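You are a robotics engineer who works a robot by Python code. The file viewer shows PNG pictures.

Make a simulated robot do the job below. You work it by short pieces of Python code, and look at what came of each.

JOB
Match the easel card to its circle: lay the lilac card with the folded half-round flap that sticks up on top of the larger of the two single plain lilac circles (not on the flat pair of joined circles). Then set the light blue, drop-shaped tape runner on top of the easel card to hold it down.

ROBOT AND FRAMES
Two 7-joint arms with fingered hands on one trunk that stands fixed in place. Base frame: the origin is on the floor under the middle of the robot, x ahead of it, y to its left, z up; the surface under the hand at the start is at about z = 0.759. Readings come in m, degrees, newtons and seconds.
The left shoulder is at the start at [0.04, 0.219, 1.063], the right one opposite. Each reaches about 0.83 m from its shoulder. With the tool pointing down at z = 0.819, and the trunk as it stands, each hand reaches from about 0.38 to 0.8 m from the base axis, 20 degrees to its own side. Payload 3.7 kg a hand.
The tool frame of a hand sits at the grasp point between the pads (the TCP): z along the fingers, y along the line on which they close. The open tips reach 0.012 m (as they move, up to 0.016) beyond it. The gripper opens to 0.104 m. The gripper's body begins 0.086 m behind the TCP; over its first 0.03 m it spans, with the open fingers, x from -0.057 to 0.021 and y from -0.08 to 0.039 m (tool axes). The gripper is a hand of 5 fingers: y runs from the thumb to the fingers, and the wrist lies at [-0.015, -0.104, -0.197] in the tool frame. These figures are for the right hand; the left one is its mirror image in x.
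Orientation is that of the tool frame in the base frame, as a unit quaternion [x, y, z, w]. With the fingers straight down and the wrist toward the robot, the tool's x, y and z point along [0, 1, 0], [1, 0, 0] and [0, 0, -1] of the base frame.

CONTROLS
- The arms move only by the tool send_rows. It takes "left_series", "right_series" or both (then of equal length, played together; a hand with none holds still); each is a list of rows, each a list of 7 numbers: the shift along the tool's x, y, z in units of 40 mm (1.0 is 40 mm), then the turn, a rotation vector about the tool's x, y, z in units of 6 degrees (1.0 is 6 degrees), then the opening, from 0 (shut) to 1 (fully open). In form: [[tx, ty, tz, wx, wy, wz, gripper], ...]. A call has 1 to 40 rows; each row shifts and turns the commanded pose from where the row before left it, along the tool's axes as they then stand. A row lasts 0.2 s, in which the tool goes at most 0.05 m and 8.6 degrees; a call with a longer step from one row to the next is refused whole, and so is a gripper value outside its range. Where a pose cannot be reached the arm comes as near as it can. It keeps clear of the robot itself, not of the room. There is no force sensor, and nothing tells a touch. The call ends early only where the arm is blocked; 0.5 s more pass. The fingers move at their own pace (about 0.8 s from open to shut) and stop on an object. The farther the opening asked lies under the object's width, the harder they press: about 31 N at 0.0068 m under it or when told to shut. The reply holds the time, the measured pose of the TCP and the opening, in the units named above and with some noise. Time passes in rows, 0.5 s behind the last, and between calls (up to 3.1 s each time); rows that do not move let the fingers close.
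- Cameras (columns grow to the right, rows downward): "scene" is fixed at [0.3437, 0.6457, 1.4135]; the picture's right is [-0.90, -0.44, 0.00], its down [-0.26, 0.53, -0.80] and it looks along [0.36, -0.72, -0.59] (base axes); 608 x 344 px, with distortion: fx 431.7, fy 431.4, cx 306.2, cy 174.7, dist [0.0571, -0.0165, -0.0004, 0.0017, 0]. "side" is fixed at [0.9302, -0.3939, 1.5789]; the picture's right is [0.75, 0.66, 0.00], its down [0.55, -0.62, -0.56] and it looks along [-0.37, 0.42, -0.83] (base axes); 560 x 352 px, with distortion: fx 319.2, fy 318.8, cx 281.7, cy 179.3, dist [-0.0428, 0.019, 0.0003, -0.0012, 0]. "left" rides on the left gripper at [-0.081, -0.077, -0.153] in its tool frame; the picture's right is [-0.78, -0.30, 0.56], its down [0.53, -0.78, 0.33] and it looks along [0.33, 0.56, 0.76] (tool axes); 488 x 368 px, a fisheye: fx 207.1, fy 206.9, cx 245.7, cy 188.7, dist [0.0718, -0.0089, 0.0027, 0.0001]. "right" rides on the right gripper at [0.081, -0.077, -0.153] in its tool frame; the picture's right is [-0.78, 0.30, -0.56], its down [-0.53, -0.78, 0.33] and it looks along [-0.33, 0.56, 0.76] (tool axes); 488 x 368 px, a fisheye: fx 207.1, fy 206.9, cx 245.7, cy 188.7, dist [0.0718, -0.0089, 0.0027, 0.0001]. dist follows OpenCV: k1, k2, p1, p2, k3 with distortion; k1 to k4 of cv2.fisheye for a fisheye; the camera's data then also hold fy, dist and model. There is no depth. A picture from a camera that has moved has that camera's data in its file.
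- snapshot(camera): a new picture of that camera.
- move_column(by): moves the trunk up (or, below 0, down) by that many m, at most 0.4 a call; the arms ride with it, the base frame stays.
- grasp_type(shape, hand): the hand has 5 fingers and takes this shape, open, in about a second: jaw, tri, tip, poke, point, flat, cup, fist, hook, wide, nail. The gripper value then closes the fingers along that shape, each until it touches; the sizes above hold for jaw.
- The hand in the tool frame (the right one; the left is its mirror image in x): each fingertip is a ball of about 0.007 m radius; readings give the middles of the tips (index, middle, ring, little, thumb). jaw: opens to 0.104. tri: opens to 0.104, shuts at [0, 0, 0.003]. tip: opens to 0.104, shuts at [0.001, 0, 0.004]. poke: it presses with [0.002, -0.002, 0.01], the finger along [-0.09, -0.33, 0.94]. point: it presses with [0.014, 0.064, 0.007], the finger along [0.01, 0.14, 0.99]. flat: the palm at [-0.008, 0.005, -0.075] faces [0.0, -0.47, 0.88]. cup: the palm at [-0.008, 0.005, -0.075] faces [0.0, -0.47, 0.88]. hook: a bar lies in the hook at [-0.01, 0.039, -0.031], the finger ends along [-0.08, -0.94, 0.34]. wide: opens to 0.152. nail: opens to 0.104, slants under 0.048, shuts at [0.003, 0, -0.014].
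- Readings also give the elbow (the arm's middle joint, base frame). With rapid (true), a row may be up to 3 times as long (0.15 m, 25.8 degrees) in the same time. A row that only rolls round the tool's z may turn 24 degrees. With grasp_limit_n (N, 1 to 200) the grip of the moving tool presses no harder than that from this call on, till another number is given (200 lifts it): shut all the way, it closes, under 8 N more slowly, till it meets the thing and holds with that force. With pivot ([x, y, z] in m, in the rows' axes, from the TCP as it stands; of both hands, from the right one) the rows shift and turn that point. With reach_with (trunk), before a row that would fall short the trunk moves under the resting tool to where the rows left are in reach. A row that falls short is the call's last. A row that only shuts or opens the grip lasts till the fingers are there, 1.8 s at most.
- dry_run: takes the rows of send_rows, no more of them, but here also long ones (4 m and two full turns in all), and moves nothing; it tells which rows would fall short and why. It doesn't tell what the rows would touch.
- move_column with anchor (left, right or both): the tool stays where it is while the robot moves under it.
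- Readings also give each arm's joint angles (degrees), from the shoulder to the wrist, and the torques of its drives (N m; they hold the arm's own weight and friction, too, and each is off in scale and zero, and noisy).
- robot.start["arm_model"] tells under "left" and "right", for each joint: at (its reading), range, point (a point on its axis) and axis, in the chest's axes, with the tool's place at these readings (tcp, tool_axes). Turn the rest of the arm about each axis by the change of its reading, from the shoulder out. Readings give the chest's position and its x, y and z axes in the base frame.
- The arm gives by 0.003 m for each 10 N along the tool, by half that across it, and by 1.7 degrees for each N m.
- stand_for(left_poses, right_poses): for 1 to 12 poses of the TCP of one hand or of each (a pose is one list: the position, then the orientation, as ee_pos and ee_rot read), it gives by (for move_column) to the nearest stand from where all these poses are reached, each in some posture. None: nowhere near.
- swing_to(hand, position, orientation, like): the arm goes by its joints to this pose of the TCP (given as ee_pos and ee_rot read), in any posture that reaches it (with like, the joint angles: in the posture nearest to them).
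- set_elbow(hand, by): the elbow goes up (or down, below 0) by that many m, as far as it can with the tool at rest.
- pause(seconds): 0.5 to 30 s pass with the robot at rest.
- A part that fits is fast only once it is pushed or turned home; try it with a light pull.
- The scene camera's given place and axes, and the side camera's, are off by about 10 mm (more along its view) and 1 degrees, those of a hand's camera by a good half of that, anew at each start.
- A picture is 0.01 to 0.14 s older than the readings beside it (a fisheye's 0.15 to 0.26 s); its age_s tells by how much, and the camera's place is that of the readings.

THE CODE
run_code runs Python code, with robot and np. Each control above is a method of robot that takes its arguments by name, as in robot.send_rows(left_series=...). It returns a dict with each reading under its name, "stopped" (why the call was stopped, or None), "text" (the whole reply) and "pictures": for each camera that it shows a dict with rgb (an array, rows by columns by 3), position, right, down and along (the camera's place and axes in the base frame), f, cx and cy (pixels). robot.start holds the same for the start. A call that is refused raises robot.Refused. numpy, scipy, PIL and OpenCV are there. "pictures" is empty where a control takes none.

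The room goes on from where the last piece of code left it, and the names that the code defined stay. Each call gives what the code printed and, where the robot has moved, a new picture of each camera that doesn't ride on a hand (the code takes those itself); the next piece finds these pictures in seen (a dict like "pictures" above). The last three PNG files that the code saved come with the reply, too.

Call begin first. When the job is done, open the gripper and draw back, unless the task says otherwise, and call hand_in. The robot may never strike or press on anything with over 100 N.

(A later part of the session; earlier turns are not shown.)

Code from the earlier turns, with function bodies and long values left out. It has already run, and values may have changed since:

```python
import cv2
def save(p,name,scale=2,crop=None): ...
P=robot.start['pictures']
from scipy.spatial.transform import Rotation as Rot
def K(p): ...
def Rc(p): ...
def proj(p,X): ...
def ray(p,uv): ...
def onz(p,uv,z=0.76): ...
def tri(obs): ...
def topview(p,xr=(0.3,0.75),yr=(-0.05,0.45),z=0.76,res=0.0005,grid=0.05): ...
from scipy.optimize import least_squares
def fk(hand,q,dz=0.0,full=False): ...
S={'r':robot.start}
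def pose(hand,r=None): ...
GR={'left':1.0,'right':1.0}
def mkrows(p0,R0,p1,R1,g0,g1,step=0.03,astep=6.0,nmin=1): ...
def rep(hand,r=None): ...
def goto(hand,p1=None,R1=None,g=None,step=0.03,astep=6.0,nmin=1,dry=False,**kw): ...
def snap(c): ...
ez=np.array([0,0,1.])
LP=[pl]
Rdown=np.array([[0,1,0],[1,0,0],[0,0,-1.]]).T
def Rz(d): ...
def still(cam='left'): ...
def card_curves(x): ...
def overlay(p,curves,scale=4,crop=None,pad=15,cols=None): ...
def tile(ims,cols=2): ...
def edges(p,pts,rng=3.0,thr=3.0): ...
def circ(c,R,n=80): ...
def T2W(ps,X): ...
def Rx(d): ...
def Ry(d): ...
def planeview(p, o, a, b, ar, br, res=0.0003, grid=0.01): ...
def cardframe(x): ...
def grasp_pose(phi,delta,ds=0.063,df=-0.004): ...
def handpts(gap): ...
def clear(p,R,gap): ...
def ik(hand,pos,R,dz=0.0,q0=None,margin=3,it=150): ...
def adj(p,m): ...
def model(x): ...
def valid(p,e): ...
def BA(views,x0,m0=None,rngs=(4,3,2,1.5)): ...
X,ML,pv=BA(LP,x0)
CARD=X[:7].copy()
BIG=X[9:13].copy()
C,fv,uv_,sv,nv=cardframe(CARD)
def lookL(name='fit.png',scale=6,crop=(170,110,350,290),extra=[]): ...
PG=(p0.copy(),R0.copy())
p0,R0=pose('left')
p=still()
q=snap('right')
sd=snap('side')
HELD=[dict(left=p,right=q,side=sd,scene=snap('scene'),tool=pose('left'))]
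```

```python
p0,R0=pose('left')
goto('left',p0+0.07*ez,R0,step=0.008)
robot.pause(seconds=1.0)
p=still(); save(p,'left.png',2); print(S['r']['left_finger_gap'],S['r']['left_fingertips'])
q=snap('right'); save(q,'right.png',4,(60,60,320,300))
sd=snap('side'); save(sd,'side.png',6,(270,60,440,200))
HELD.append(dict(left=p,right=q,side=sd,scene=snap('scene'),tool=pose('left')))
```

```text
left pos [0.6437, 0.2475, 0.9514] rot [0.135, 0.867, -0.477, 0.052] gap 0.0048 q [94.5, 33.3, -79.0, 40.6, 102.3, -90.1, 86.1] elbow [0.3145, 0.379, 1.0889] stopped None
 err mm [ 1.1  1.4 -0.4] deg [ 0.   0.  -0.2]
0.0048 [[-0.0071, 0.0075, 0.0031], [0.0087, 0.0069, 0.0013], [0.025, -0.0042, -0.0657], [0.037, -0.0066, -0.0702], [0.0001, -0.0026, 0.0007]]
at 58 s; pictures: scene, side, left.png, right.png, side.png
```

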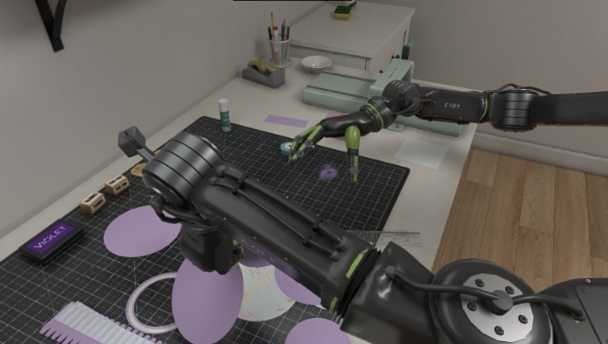

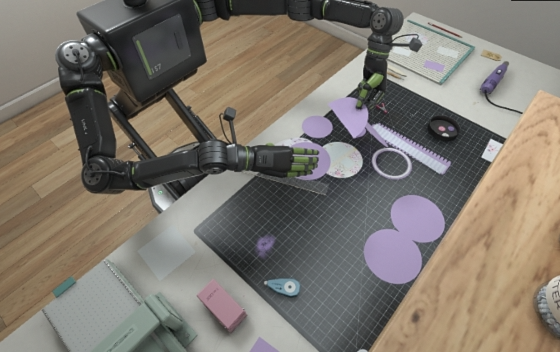

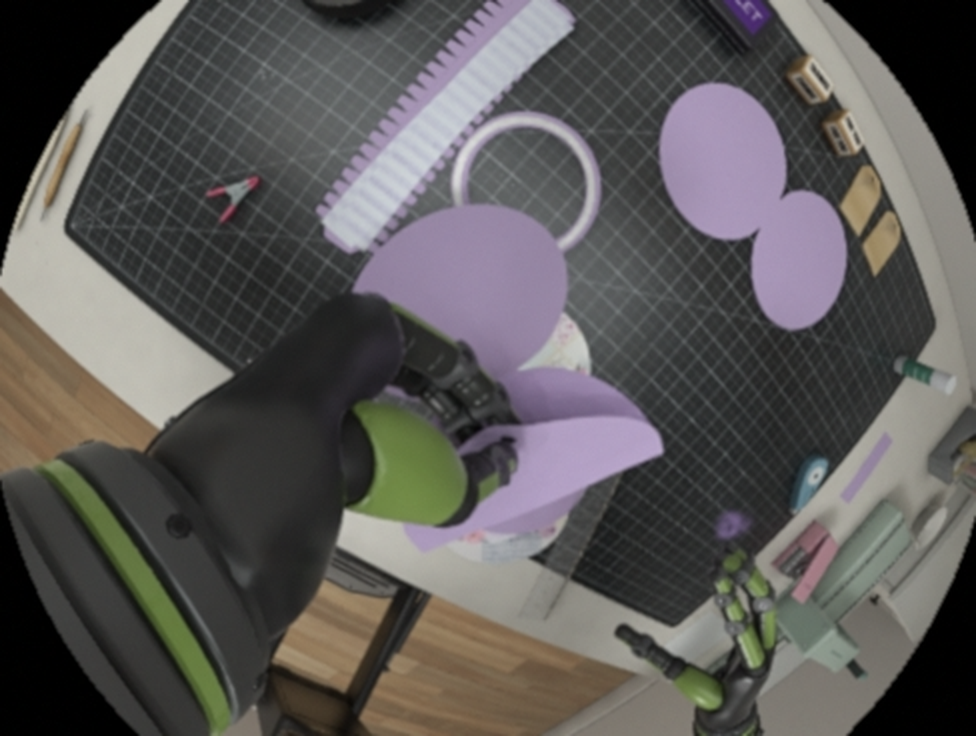

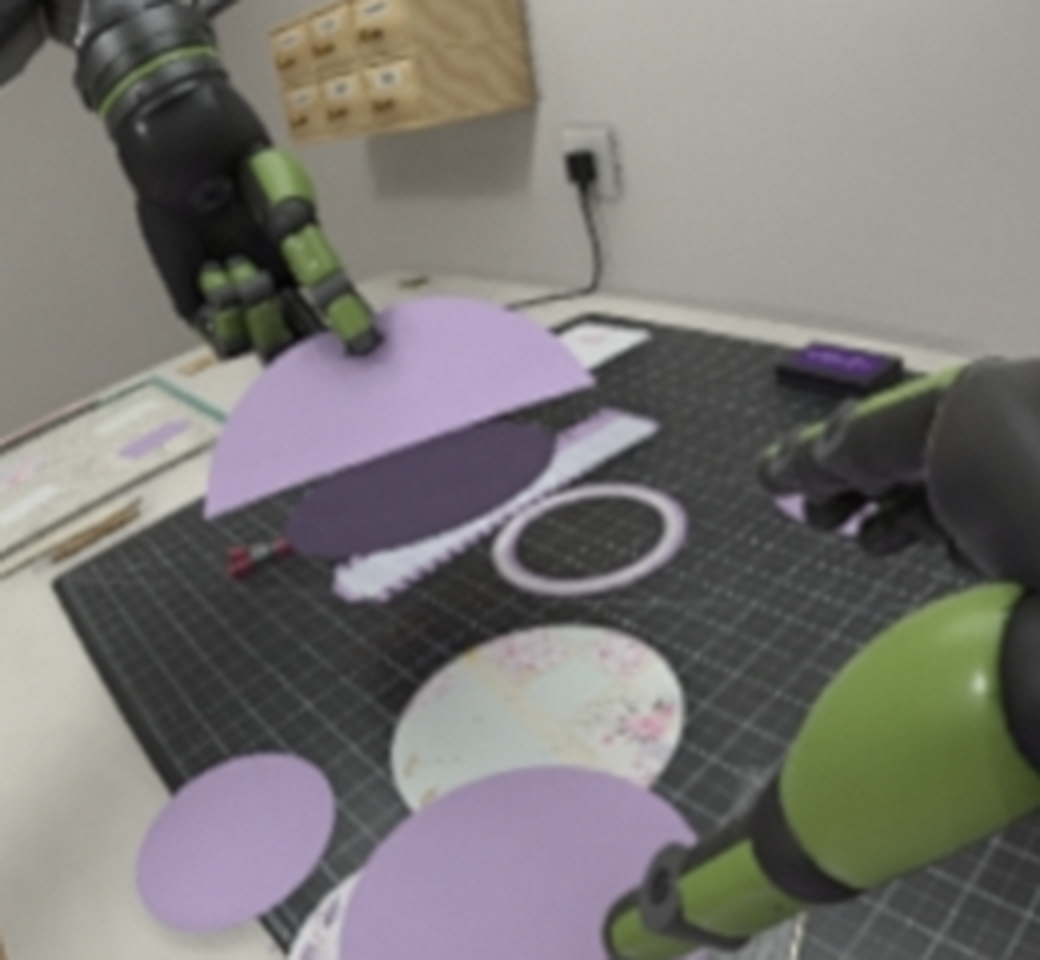

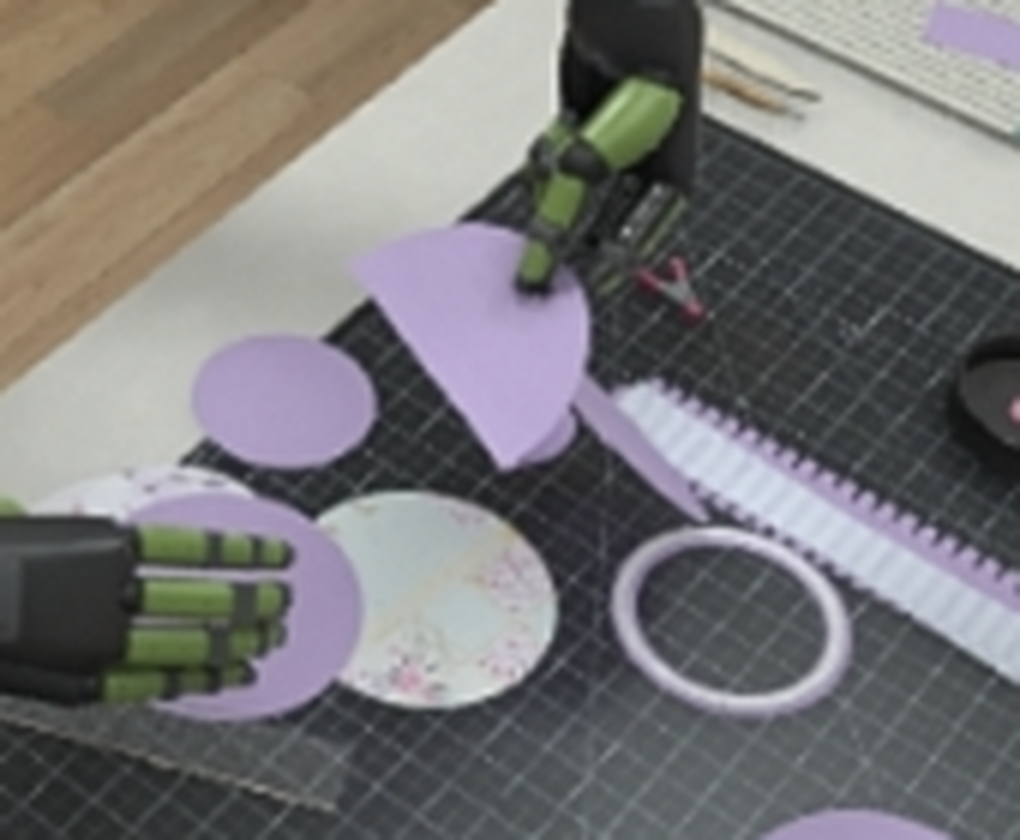

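```python
def calib(p,curves,m0=np.zeros(6),rngs=(8,5,3,2),sig=(0.01,0.02),hand=False,thr=8):
    m=m0.copy()
    for rg in rngs:
        q=adj(p,m); E=[]
        for c in curves:
            e,n,ok=edges(q,c,rng=rg,thr=thr); H,W=p['rgb'].shape[:2]
            ok&=(e[:,0]>3)&(e[:,0]<W-3)&(e[:,1]>3)&(e[:,1]<H-3); E.append((c,e,n,ok))
        def res(m):
            q=adj(p,m); r=np.concatenate([(((proj(q,c)-e)*n).sum(1))[ok] for c,e,n,ok in E])
            s=max(rg/3,0.6); r=np.sign(r)*np.sqrt(np.log1p((r/s)**2))
            return np.r_[r,m/np.r_[[sig[0]]*3,[sig[1]]*3]]
        m=least_squares(res,m,x_scale=0.001).x
    return m
cc=model(X); cur=[cc[k] for k in ['big','small','pa','pb','full']]
MS=calib(P['side'],cur,rngs=(5,4,3,2)); MC=calib(P['scene'],cur,rngs=(10,8,5,3,2)); MR=calib(P['right'],cur,rngs=(4,3,2,2),sig=(0.005,0.01))
print(MS,MC,MR)
H=HELD[-1]; cams=[adj(H['left'],ML),adj(H['right'],MR),adj(H['side'],MS),adj(H['scene'],MC)]
def disc(d,t0=-70,t1=250):
    c=d[:3]; Q=Rot.from_rotvec(ez*d[3]).as_matrix()@Rot.from_rotvec(np.array([1,0,0])*d[4]).as_matrix()@Rot.from_rotvec(np.array([0,1,0])*d[5]).as_matrix()
    t=np.radians(np.linspace(t0,t1,80))[:,None]; return c+0.0769*(Q[:,0]*np.cos(t)+Q[:,1]*np.sin(t))
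neck=H['tool'][0]+(C+0.076*uv_-PG[0])-0.008*ez
d=np.r_[neck+0.075*(uv_*np.cos(0.85)-ez*np.sin(0.85)),CARD[3],-0.85,0]
for rg in (10,8,6,4,3,2):
    E=[(q,)+edges(q,disc(d),rng=rg,thr=6) for q in cams]
    d=least_squares(lambda d:np.concatenate([(((proj(q,disc(d))-e)*n).sum(1))[ok] for q,e,n,ok in E]),d,loss='cauchy',f_scale=max(rg/3,.6),x_scale=[.001]*3+[.02]*3).x
print(d,np.degrees(d[3:]),'lowest',disc(d)[disc(d)[:,2].argmin()],'tcp',H['tool'][0]); DH=d.copy()
save(tile([overlay(q,[disc(d),cc['big'],cc['small']],scale=s) for q,s in zip(cams,[3,3,5,3])]),'fit.png',1)
goto('right',[0.60,-0.14,0.90])
```

```text
[-0.0024  0.0038 -0.0067 -0.0027  0.0061  0.0016] [ 0.0022 -0.0008  0.0239  0.0053 -0.0176 -0.0066] [ 0.005   0.0027  0.0006 -0.0139 -0.0005  0.0111]
[ 0.6773  0.2996  0.8435 -0.5406 -0.8102 -0.1026] [-30.975  -46.4186  -5.8788] lowest [0.6972 0.3485 0.7875] tcp [0.6437 0.2475 0.9513]
right pos [0.6006, -0.1097, 0.9027] rot [0.487, 0.764, 0.356, -0.228] gap 0.1038 q [48.1, 35.5, -32.4, 83.8, -88.8, 50.1, -172.3] elbow [0.2478, -0.3903, 0.8958] stopped None
 err mm [ 0.6 30.3  2.7] deg [0.1 0.  0.1]
at 59 s; pictures: scene, side, fit.png
```

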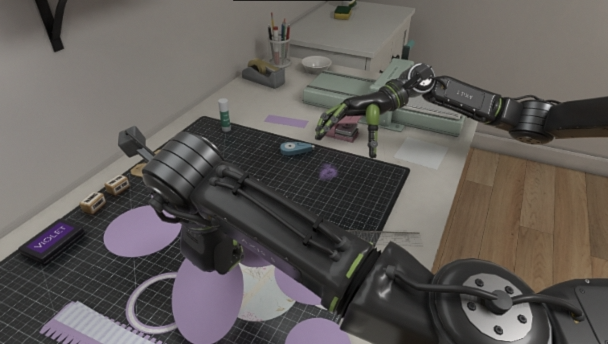

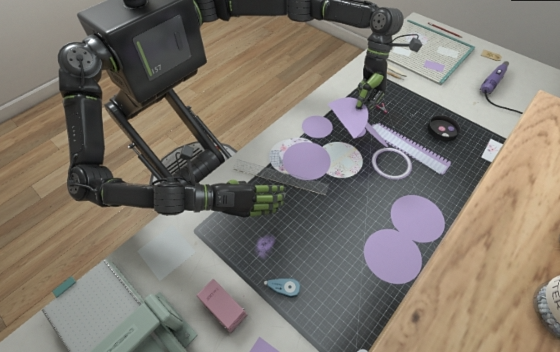

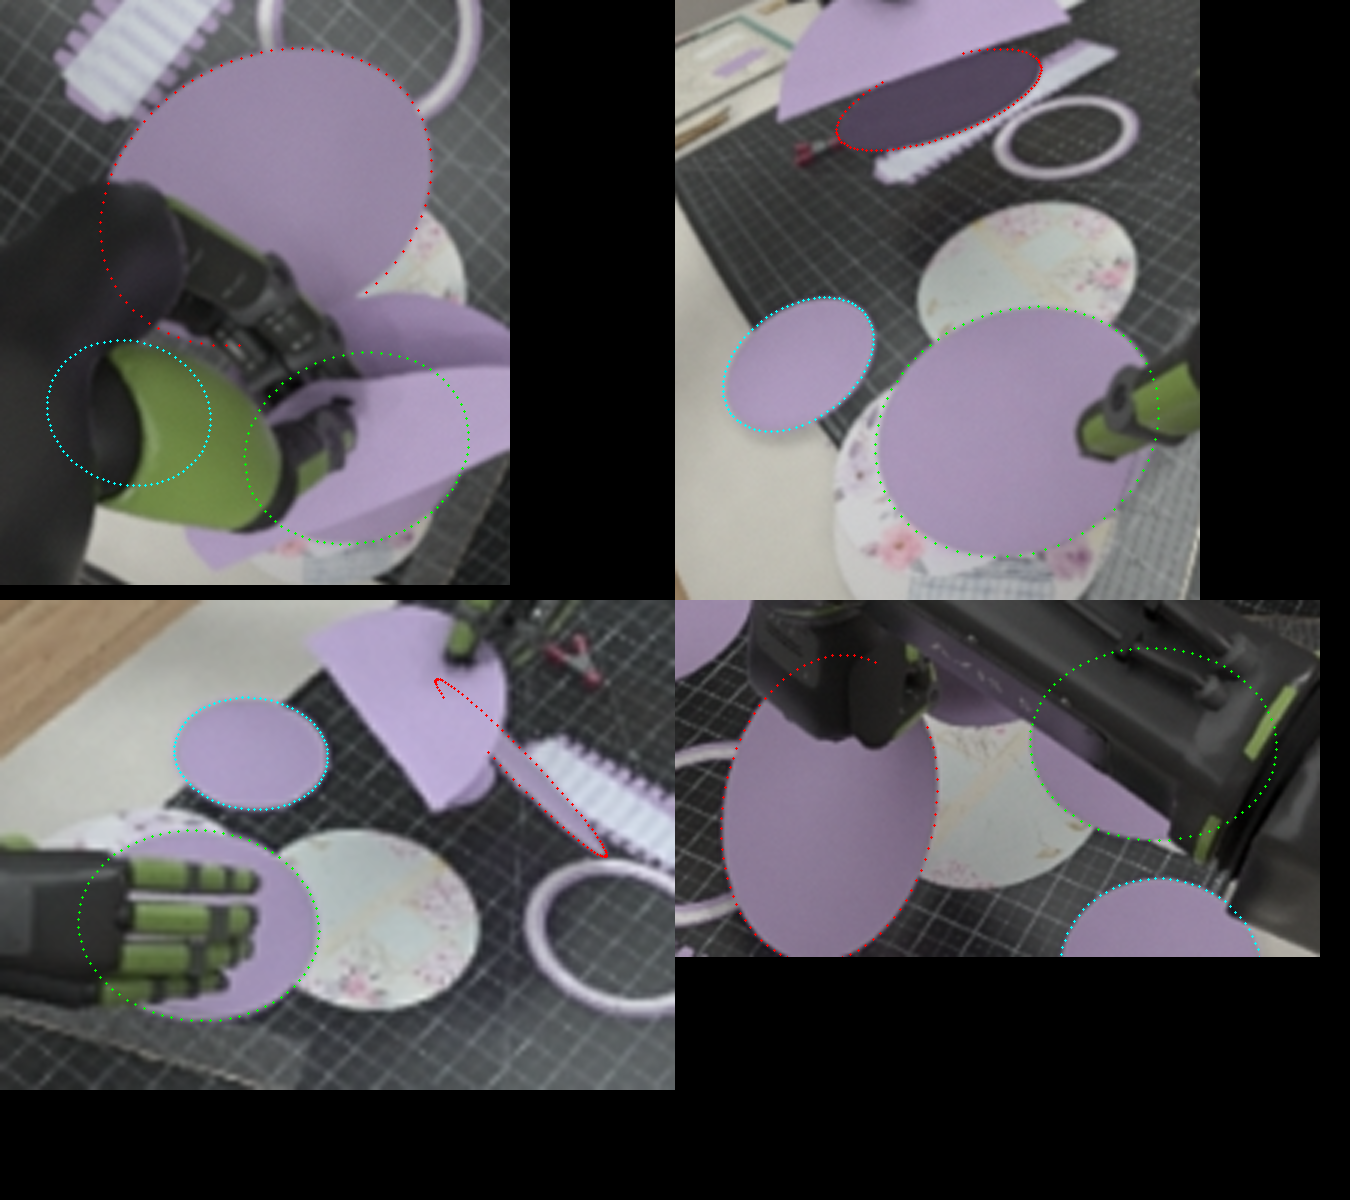

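```python
def fitdisc(cams,d,rgs=(10,8,6,4,3,2)):
    for rg in rgs:
        E=[(q,)+edges(q,disc(d),rng=rg,thr=6) for q in cams]
        d=least_squares(lambda d:np.concatenate([(((proj(q,disc(d))-e)*n).sum(1))[ok] for q,e,n,ok in E]),d,loss='cauchy',f_scale=max(rg/3,.6),x_scale=[.001]*3+[.02]*3).x
    return d
H=HELD[0]; d0=fitdisc([adj(H['left'],ML),adj(H['side'],MS),adj(H['scene'],MC)],np.array([0.685,0.315,0.797,-0.52,-0.45,-0.03]))
far=lambda d:disc(d,90,90)[0]
print(d0,np.degrees(d0[3:]),'far',far(d0),'along u',(far(d0)-H['tool'][0])@uv_,'across',(far(d0)-H['tool'][0])@fv)
print('hang',(far(DH)-HELD[1]['tool'][0])@uv_,(far(DH)-HELD[1]['tool'][0])@fv,'flat',(C+0.2273*uv_-PG[0])@uv_,(C-PG[0])@fv)
rot=-47; Q=Rz(rot); u2=Q@uv_; f2=Q@fv
FC=BIG[:3]+0.012*u2+0.007*np.array([-0.39,0.92,0]); FC[2]=0.7635
C2=FC-0.1504*u2; pP=C2+Q@(PG[0]-C); RP=Q@PG[1]; print('full centre',FC,'fold',C2,'tcp',pP)
im=topview(adj(LP[2],ML),(0.36,0.74),(-0.06,0.32),z=0.763,res=0.0005)
x2=CARD.copy(); x2[:3]=C2; x2[3]+=np.radians(rot); x2[5]=0.077
for k,cv in card_curves(x2).items():
    for q in cv: cv2.circle(im,(int((0.32-q[1])/0.0005),int((0.74-q[0])/0.0005)),1,(255,0,0),-1)
save(im,'plan.png',1)
hov=pP+0.054*u2; hov[2]=0.962
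r=goto('left',hov,RP,dry=True)
```

```text
[ 0.6833  0.3162  0.7974 -0.5467 -0.4795 -0.0746] [-31.3254 -27.4709  -4.2753] far [0.7187 0.3744 0.7619] along u 0.14914263698815822 across 0.005073573115617533
hang 0.11484591586033273 0.006508744921299192 flat 0.16934840262522025 0.004831948054729882
full centre [0.5765 0.1301 0.7635] fold [0.4307 0.093  0.7635] tcp [0.4857 0.112  0.7942]
every row is in reach
left fingertips at the last pose, as now bent (base frame): [[0.543, 0.117, 0.956], [0.535, 0.131, 0.954], [0.563, 0.18, 0.996], [0.558, 0.192, 0.997], [0.534, 0.123, 0.965]]
at 59 s; pictures: scene, side, plan.png
```

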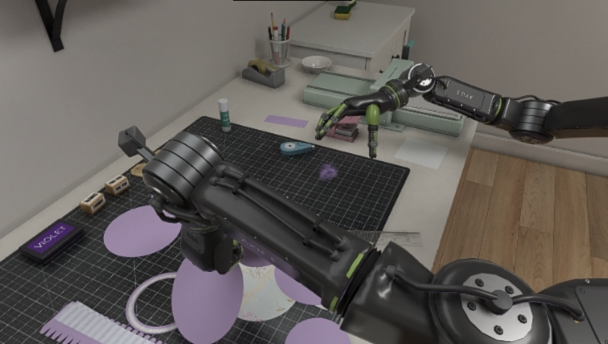

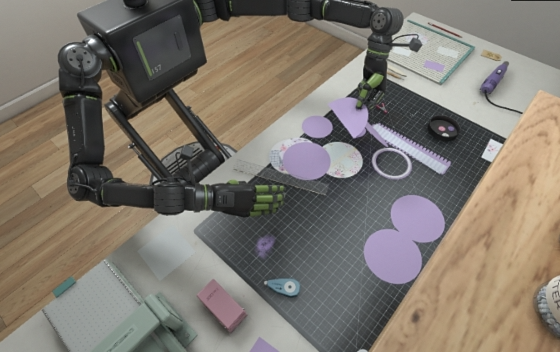

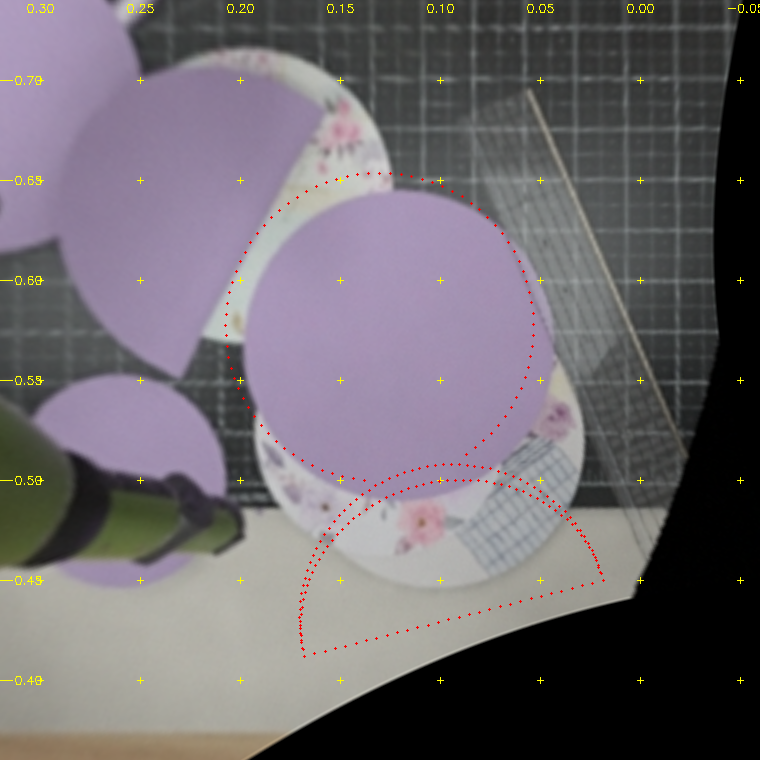

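```python
FC=BIG[:3]+0.015*u2+0.009*np.array([-0.39,0.92,0]); FC[2]=0.7635
C2=FC-0.1504*u2; pP=C2+Q@(PG[0]-C); print(FC,pP)
hov=pP+0.054*u2; hov[2]=0.962
p0,R0=pose('left'); goto('left',[p0[0],p0[1],0.962],R0,step=0.006)
goto('left',hov,RP,step=0.008,astep=2.0)
robot.pause(seconds=1.0)
def lookall():
    p=still(); H=dict(left=p,right=snap('right'),side=snap('side'),scene=snap('scene'),tool=pose('left')); HELD.append(H)
    return [adj(H['left'],ML),adj(H['right'],MR),adj(H['side'],MS),adj(H['scene'],MC)]
cams=lookall(); pt=pose('left')[0]
d=DH.copy(); d[:3]=pt+Q@(DH[:3]-HELD[1]['tool'][0]); d[3]+=np.radians(rot)
d=fitdisc(cams,d); print(d,np.degrees(d[3:]),'far',far(d),'want',FC+0.0769*u2); D1=d.copy()
save(tile([overlay(q,[disc(d),cc['big'],circ(FC,0.0769)],scale=s,pad=30) for q,s in zip(cams,[3,3,5,3])]),'fit.png',1)
```

```text
[0.5786 0.1327 0.7635] [0.4878 0.1146 0.7942]
left pos [0.6427, 0.2457, 0.9647] rot [0.134, 0.867, -0.477, 0.053] gap 0.0048 q [95.9, 32.6, -78.7, 39.4, 102.1, -91.6, 86.1] elbow [0.3152, 0.3732, 1.0923] stopped None
 err mm [-1.1 -1.6  2.7] deg [-0.  -0.   0.2]
left pos [0.5401, 0.1283, 0.9607] rot [0.466, 0.744, -0.457, -0.141] gap 0.0049 q [92.7, 26.8, -75.9, 54.1, 106.1, -102.1, 62.5] elbow [0.3317, 0.3468, 1.0865] stopped None
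 err mm [-0.   0.4 -1.3] deg [ 0.3 -0.   0.4]
[ 0.6003  0.1398  0.8488 -1.3526 -0.8161 -0.1281] [-77.4963 -46.7564  -7.3423] far [0.6518 0.1512 0.7928] want [0.6531 0.1517 0.7635]
at 68 s; pictures: scene, side, fit.png
```

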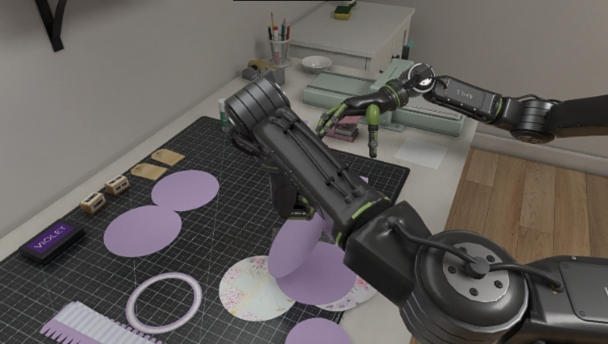

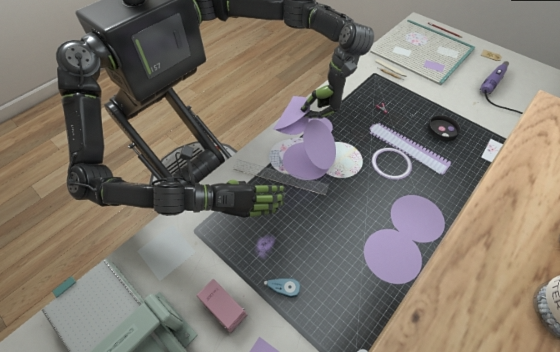

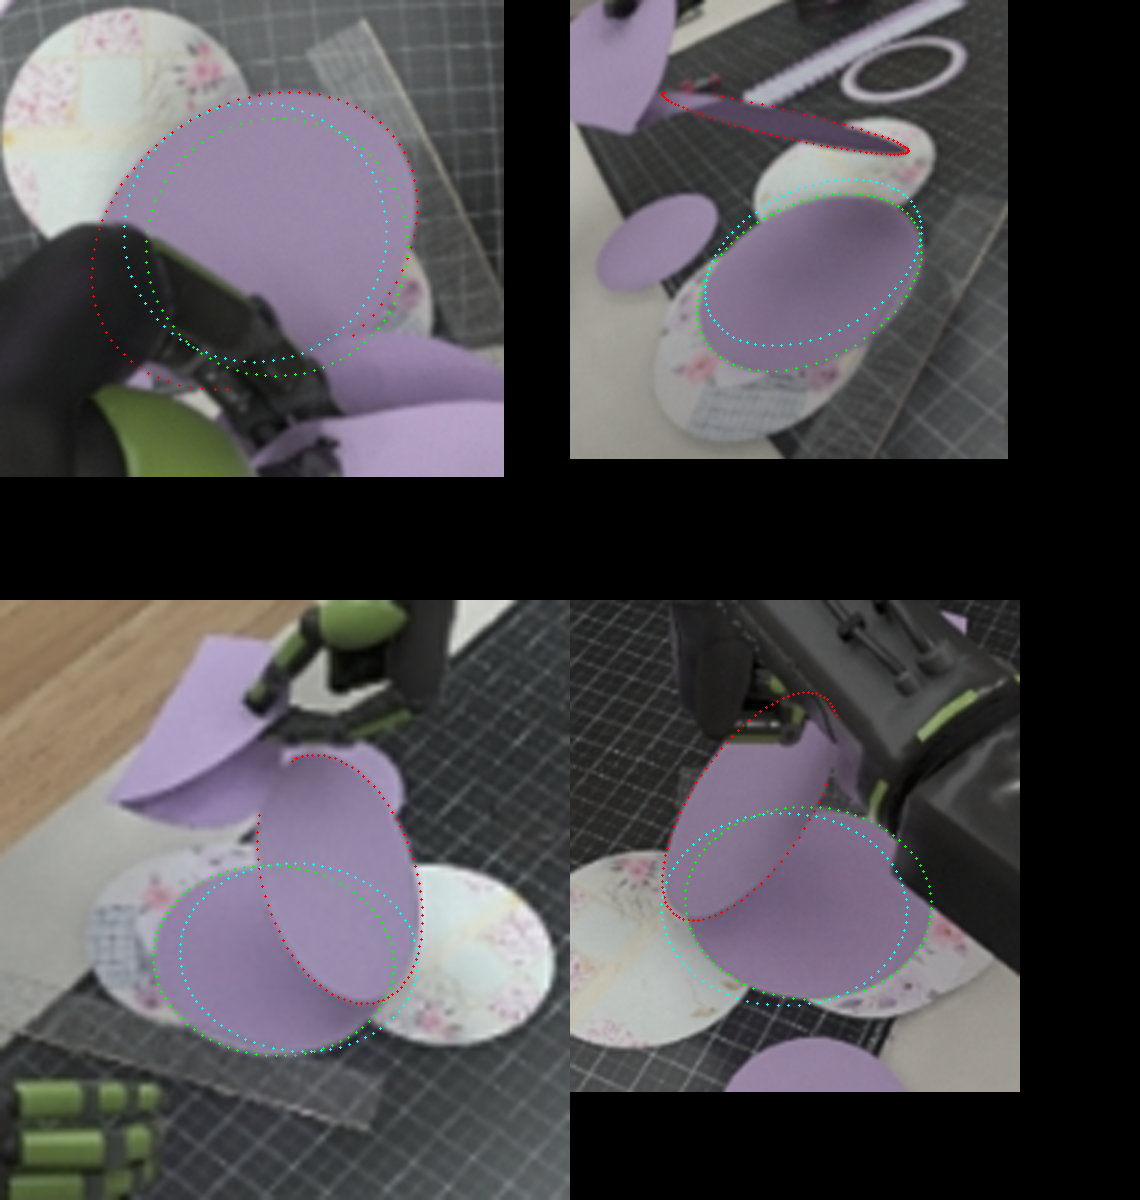

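```python
def path(hand,pts,R=None,step=0.006,dry=False,**kw):
    p,R0=pose(hand); rows=[]
    for q in pts:
        R1=R0 if R is None else R
        rows+=mkrows(p,R0,np.array(q),R1,GR[hand],GR[hand],step); p=np.array(q); R0=R1
    if dry: r=robot.dry_run(**{hand+'_series':rows[:40]}); print(r['text']); return r
    for i in range(0,len(rows),40):
        r=robot.send_rows(**{hand+'_series':rows[i:i+40]},**kw); S['r']=r
        if r['stopped']: break
    rep(hand); print(' err mm',np.round((pose(hand)[0]-p)*1000,1)); return r
W=[pP+a*u2+h*ez for a,h in [(0.054,0.139),(0.034,0.112),(0.020,0.088),(0.009,0.06),(0.003,0.035)]]
r=path('left',W+[pP],RP,dry=True)
if 'short' not in r['text']:
    path('left',W,RP)
    cams=lookall()
    d=fitdisc([cams[0],cams[1]],np.r_[FC+0.008*ez,D1[3],-0.1,0],rgs=(4,3,2)); print(d,np.degrees(d[3:]),'far',far(d),'want',FC+0.0769*u2)
    save(tile([overlay(q,[disc(d),cc['big'],circ(FC,0.0769)],scale=s,pad=30) for q,s in zip(cams,[2.5,3,5,3])]),'fit.png',1)
```

```text
every row is in reach
left fingertips at the last pose, as now bent (base frame): [[0.495, 0.108, 0.787], [0.486, 0.123, 0.785], [0.516, 0.172, 0.827], [0.511, 0.183, 0.828], [0.486, 0.114, 0.795]]
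left pos [0.4903, 0.1155, 0.8279] rot [0.47, 0.741, -0.459, -0.14] gap 0.0049 q [81.0, 36.0, -81.6, 75.1, 104.7, -85.8, 67.8] elbow [0.3059, 0.3889, 1.0175] stopped None
 err mm [-0.4  0.2 -1.3]
[ 0.5778  0.1355  0.7744 -1.3529 -0.1719 -0.0309] [-77.5175  -9.8485  -1.7726] far [0.6518 0.1519 0.7612] want [0.6531 0.1517 0.7635]
at 74 s; pictures: scene, side, fit.png
```

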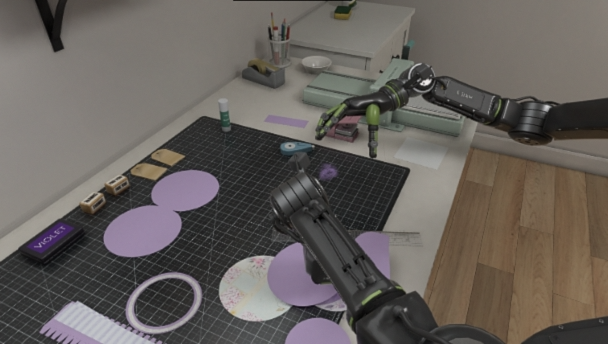

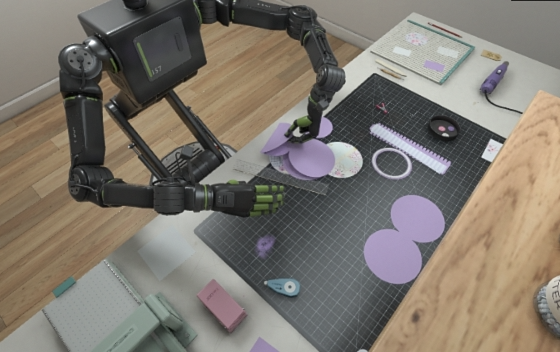

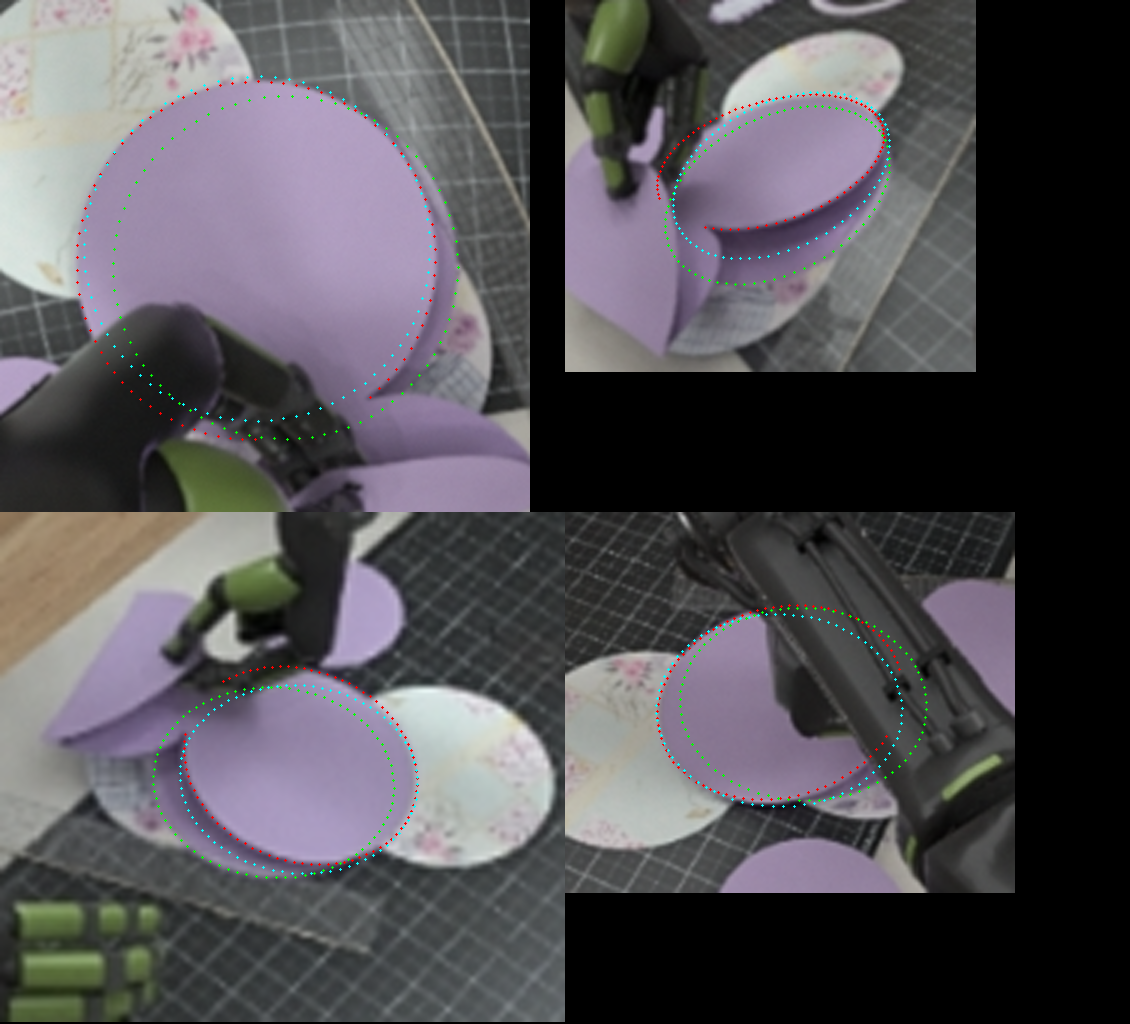

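```python
path('left',[pP+0.002*f2+0.001*u2+0.015*ez,pP+0.003*f2+0.0015*ez],RP,step=0.004)
print(S['r']['left_joint torques'])
goto('left',g=0.17,nmin=8)
cams=lookall(); print(S['r']['left_finger_gap'],S['r']['left_fingertips'])
save(tile([overlay(q,[cc['big'],circ(FC,0.0769),card_curves(x2)['fold']],scale=s,pad=30) for q,s in zip(cams,[2.2,3,5,3])]),'fit.png',1)
```

```text
left pos [0.4903, 0.1148, 0.7961] rot [0.47, 0.741, -0.459, -0.14] gap 0.0049 q [77.7, 35.2, -82.9, 73.9, 103.0, -82.3, 66.2] elbow [0.3071, 0.3865, 1.0045] stopped None
 err mm [1.8 3.1 0.4]
[14.8, 2.31, 5.98, 0.57, 0.29, 0.29, -0.03]
left pos [0.49, 0.1152, 0.7961] rot [0.47, 0.741, -0.459, -0.14] gap 0.0164 q [77.7, 35.3, -82.9, 74.0, 103.0, -82.2, 66.2] elbow [0.3071, 0.3865, 1.0045] stopped None
 err mm [-0.3  0.4  0. ] deg [0. 0. 0.]
0.0162 [[-0.0093, 0.0161, 0.0038], [0.0084, 0.0156, 0.0043], [0.0254, -0.0069, -0.0554], [0.0368, -0.0082, -0.0624], [-0.0005, -0.0177, 0.0026]]
at 79 s; pictures: scene, side, fit.png
```

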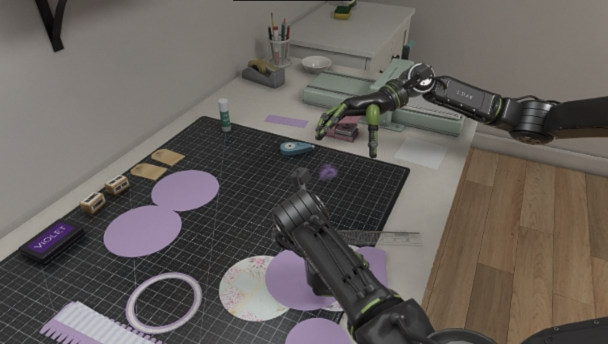

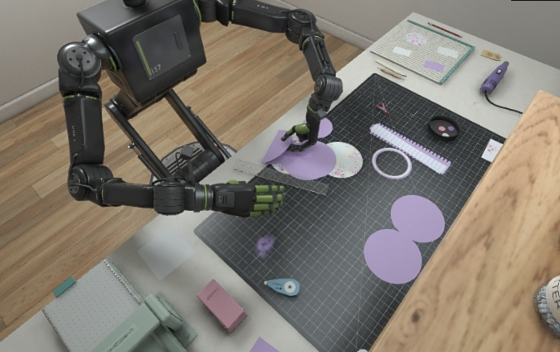

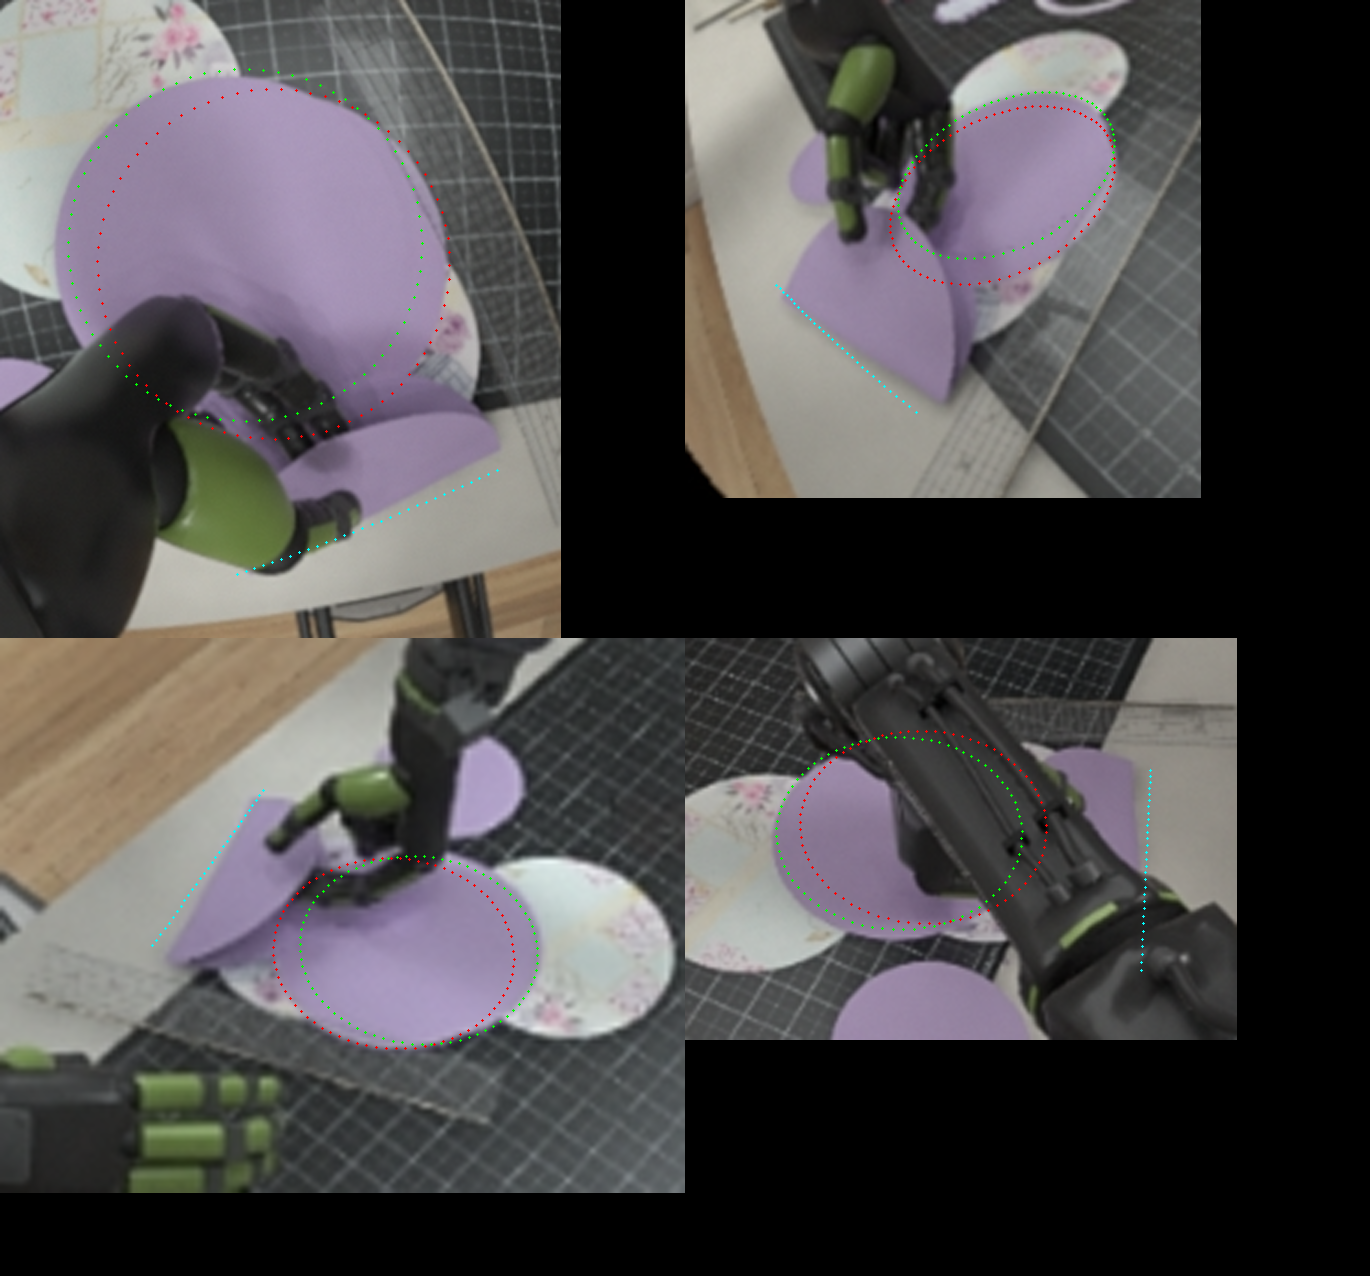

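```python
p0,R0=pose('left'); s2=Q@sv
path('left',[p0+0.04*s2],R0,step=0.005)
p=still(); save(p,'left0.png',3,(100,60,400,330))
path('left',[p0+0.05*s2+0.02*ez,p0+0.05*s2+0.11*ez],R0,step=0.012)
cams=lookall()
save(np.hstack([topview(q,(0.36,0.74),(-0.06,0.32),z=0.763,res=0.00055) for q in cams[:2]]),'top.png',1)
```

```text
left pos [0.5244, 0.1207, 0.813] rot [0.47, 0.741, -0.459, -0.14] gap 0.0162 q [79.9, 30.1, -81.6, 61.6, 103.8, -86.6, 60.0] elbow [0.3163, 0.3625, 1.015] stopped None
 err mm [-0.2 -3.3 -1. ]
left pos [0.5325, 0.1273, 0.9296] rot [0.471, 0.74, -0.459, -0.144] gap 0.0163 q [90.6, 28.6, -78.5, 57.8, 107.4, -98.4, 62.1] elbow [0.3286, 0.3525, 1.0711] stopped None
 err mm [-0.7  1.1  1.1]
at 85 s; pictures: scene, side, left0.png, top.png
```

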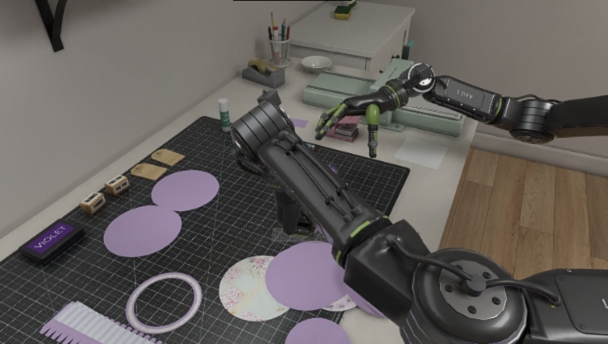

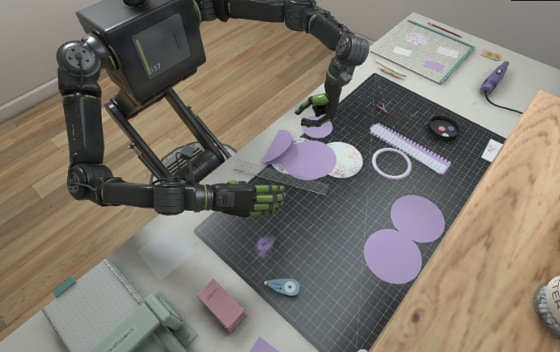

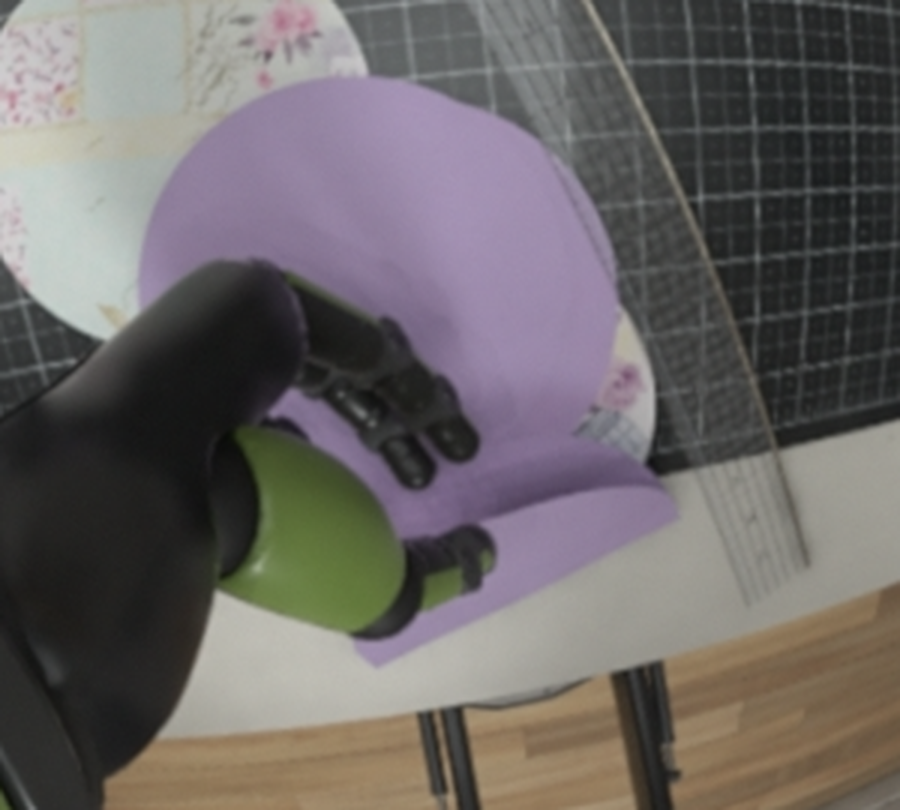

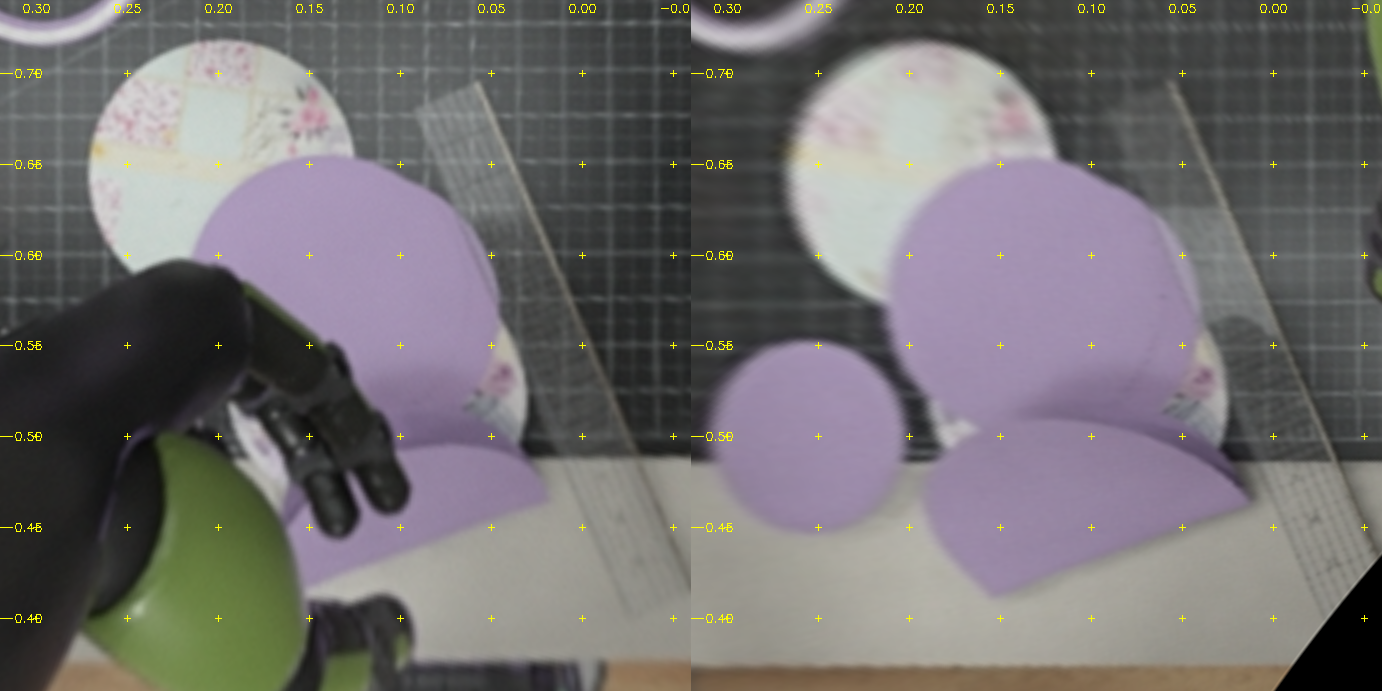

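```python
r=goto('left',[0.50,0.36,0.95],Rdown,dry=True)
if 'short' not in r['text']: goto('left',[0.50,0.36,0.95],Rdown,g=1.0)
RP_=[]
r=goto('right',[0.64,-0.20,0.88],Rdown,dry=True)
if 'short' not in r['text']:
    goto('right',[0.64,-0.20,0.88],Rdown)
    p=still('right'); RP_.append(p); save(p,'right.png',2.5)
p=still('left'); save(p,'left.png',2.5)
```

```text
every row is in reach
left fingertips at the last pose, as now bent (base frame): [[0.516, 0.351, 0.947], [0.516, 0.369, 0.947], [0.493, 0.384, 1.006], [0.492, 0.396, 1.013], [0.483, 0.359, 0.947]]
left pos [0.4994, 0.3614, 0.9527] rot [0.707, 0.707, 0.0, 0.001] gap 0.0984 q [92.8, 73.6, -76.7, 106.9, 74.9, -74.0, 34.4] elbow [0.1456, 0.516, 1.0717] stopped None
 err mm [-0.6  1.4  2.7] deg [-0.1 -0.1  0. ]
every row is in reach
right fingertips at the last pose, as now bent (base frame): [[0.698, -0.194, 0.877], [0.699, -0.211, 0.876], [0.699, -0.228, 0.88], [0.697, -0.243, 0.899], [0.581, -0.2, 0.878]]
right pos [0.6423, -0.2011, 0.8805] rot [0.708, 0.706, -0.002, -0.002] gap 0.1038 q [72.4, 32.3, -56.2, 78.9, -132.5, 80.2, -143.3] elbow [0.3096, -0.3767, 0.987] stopped None
 err mm [ 2.3 -1.1  0.5] deg [ 0.   0.3 -0.2]
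at 91 s; pictures: scene, side, right.png, left.png
```

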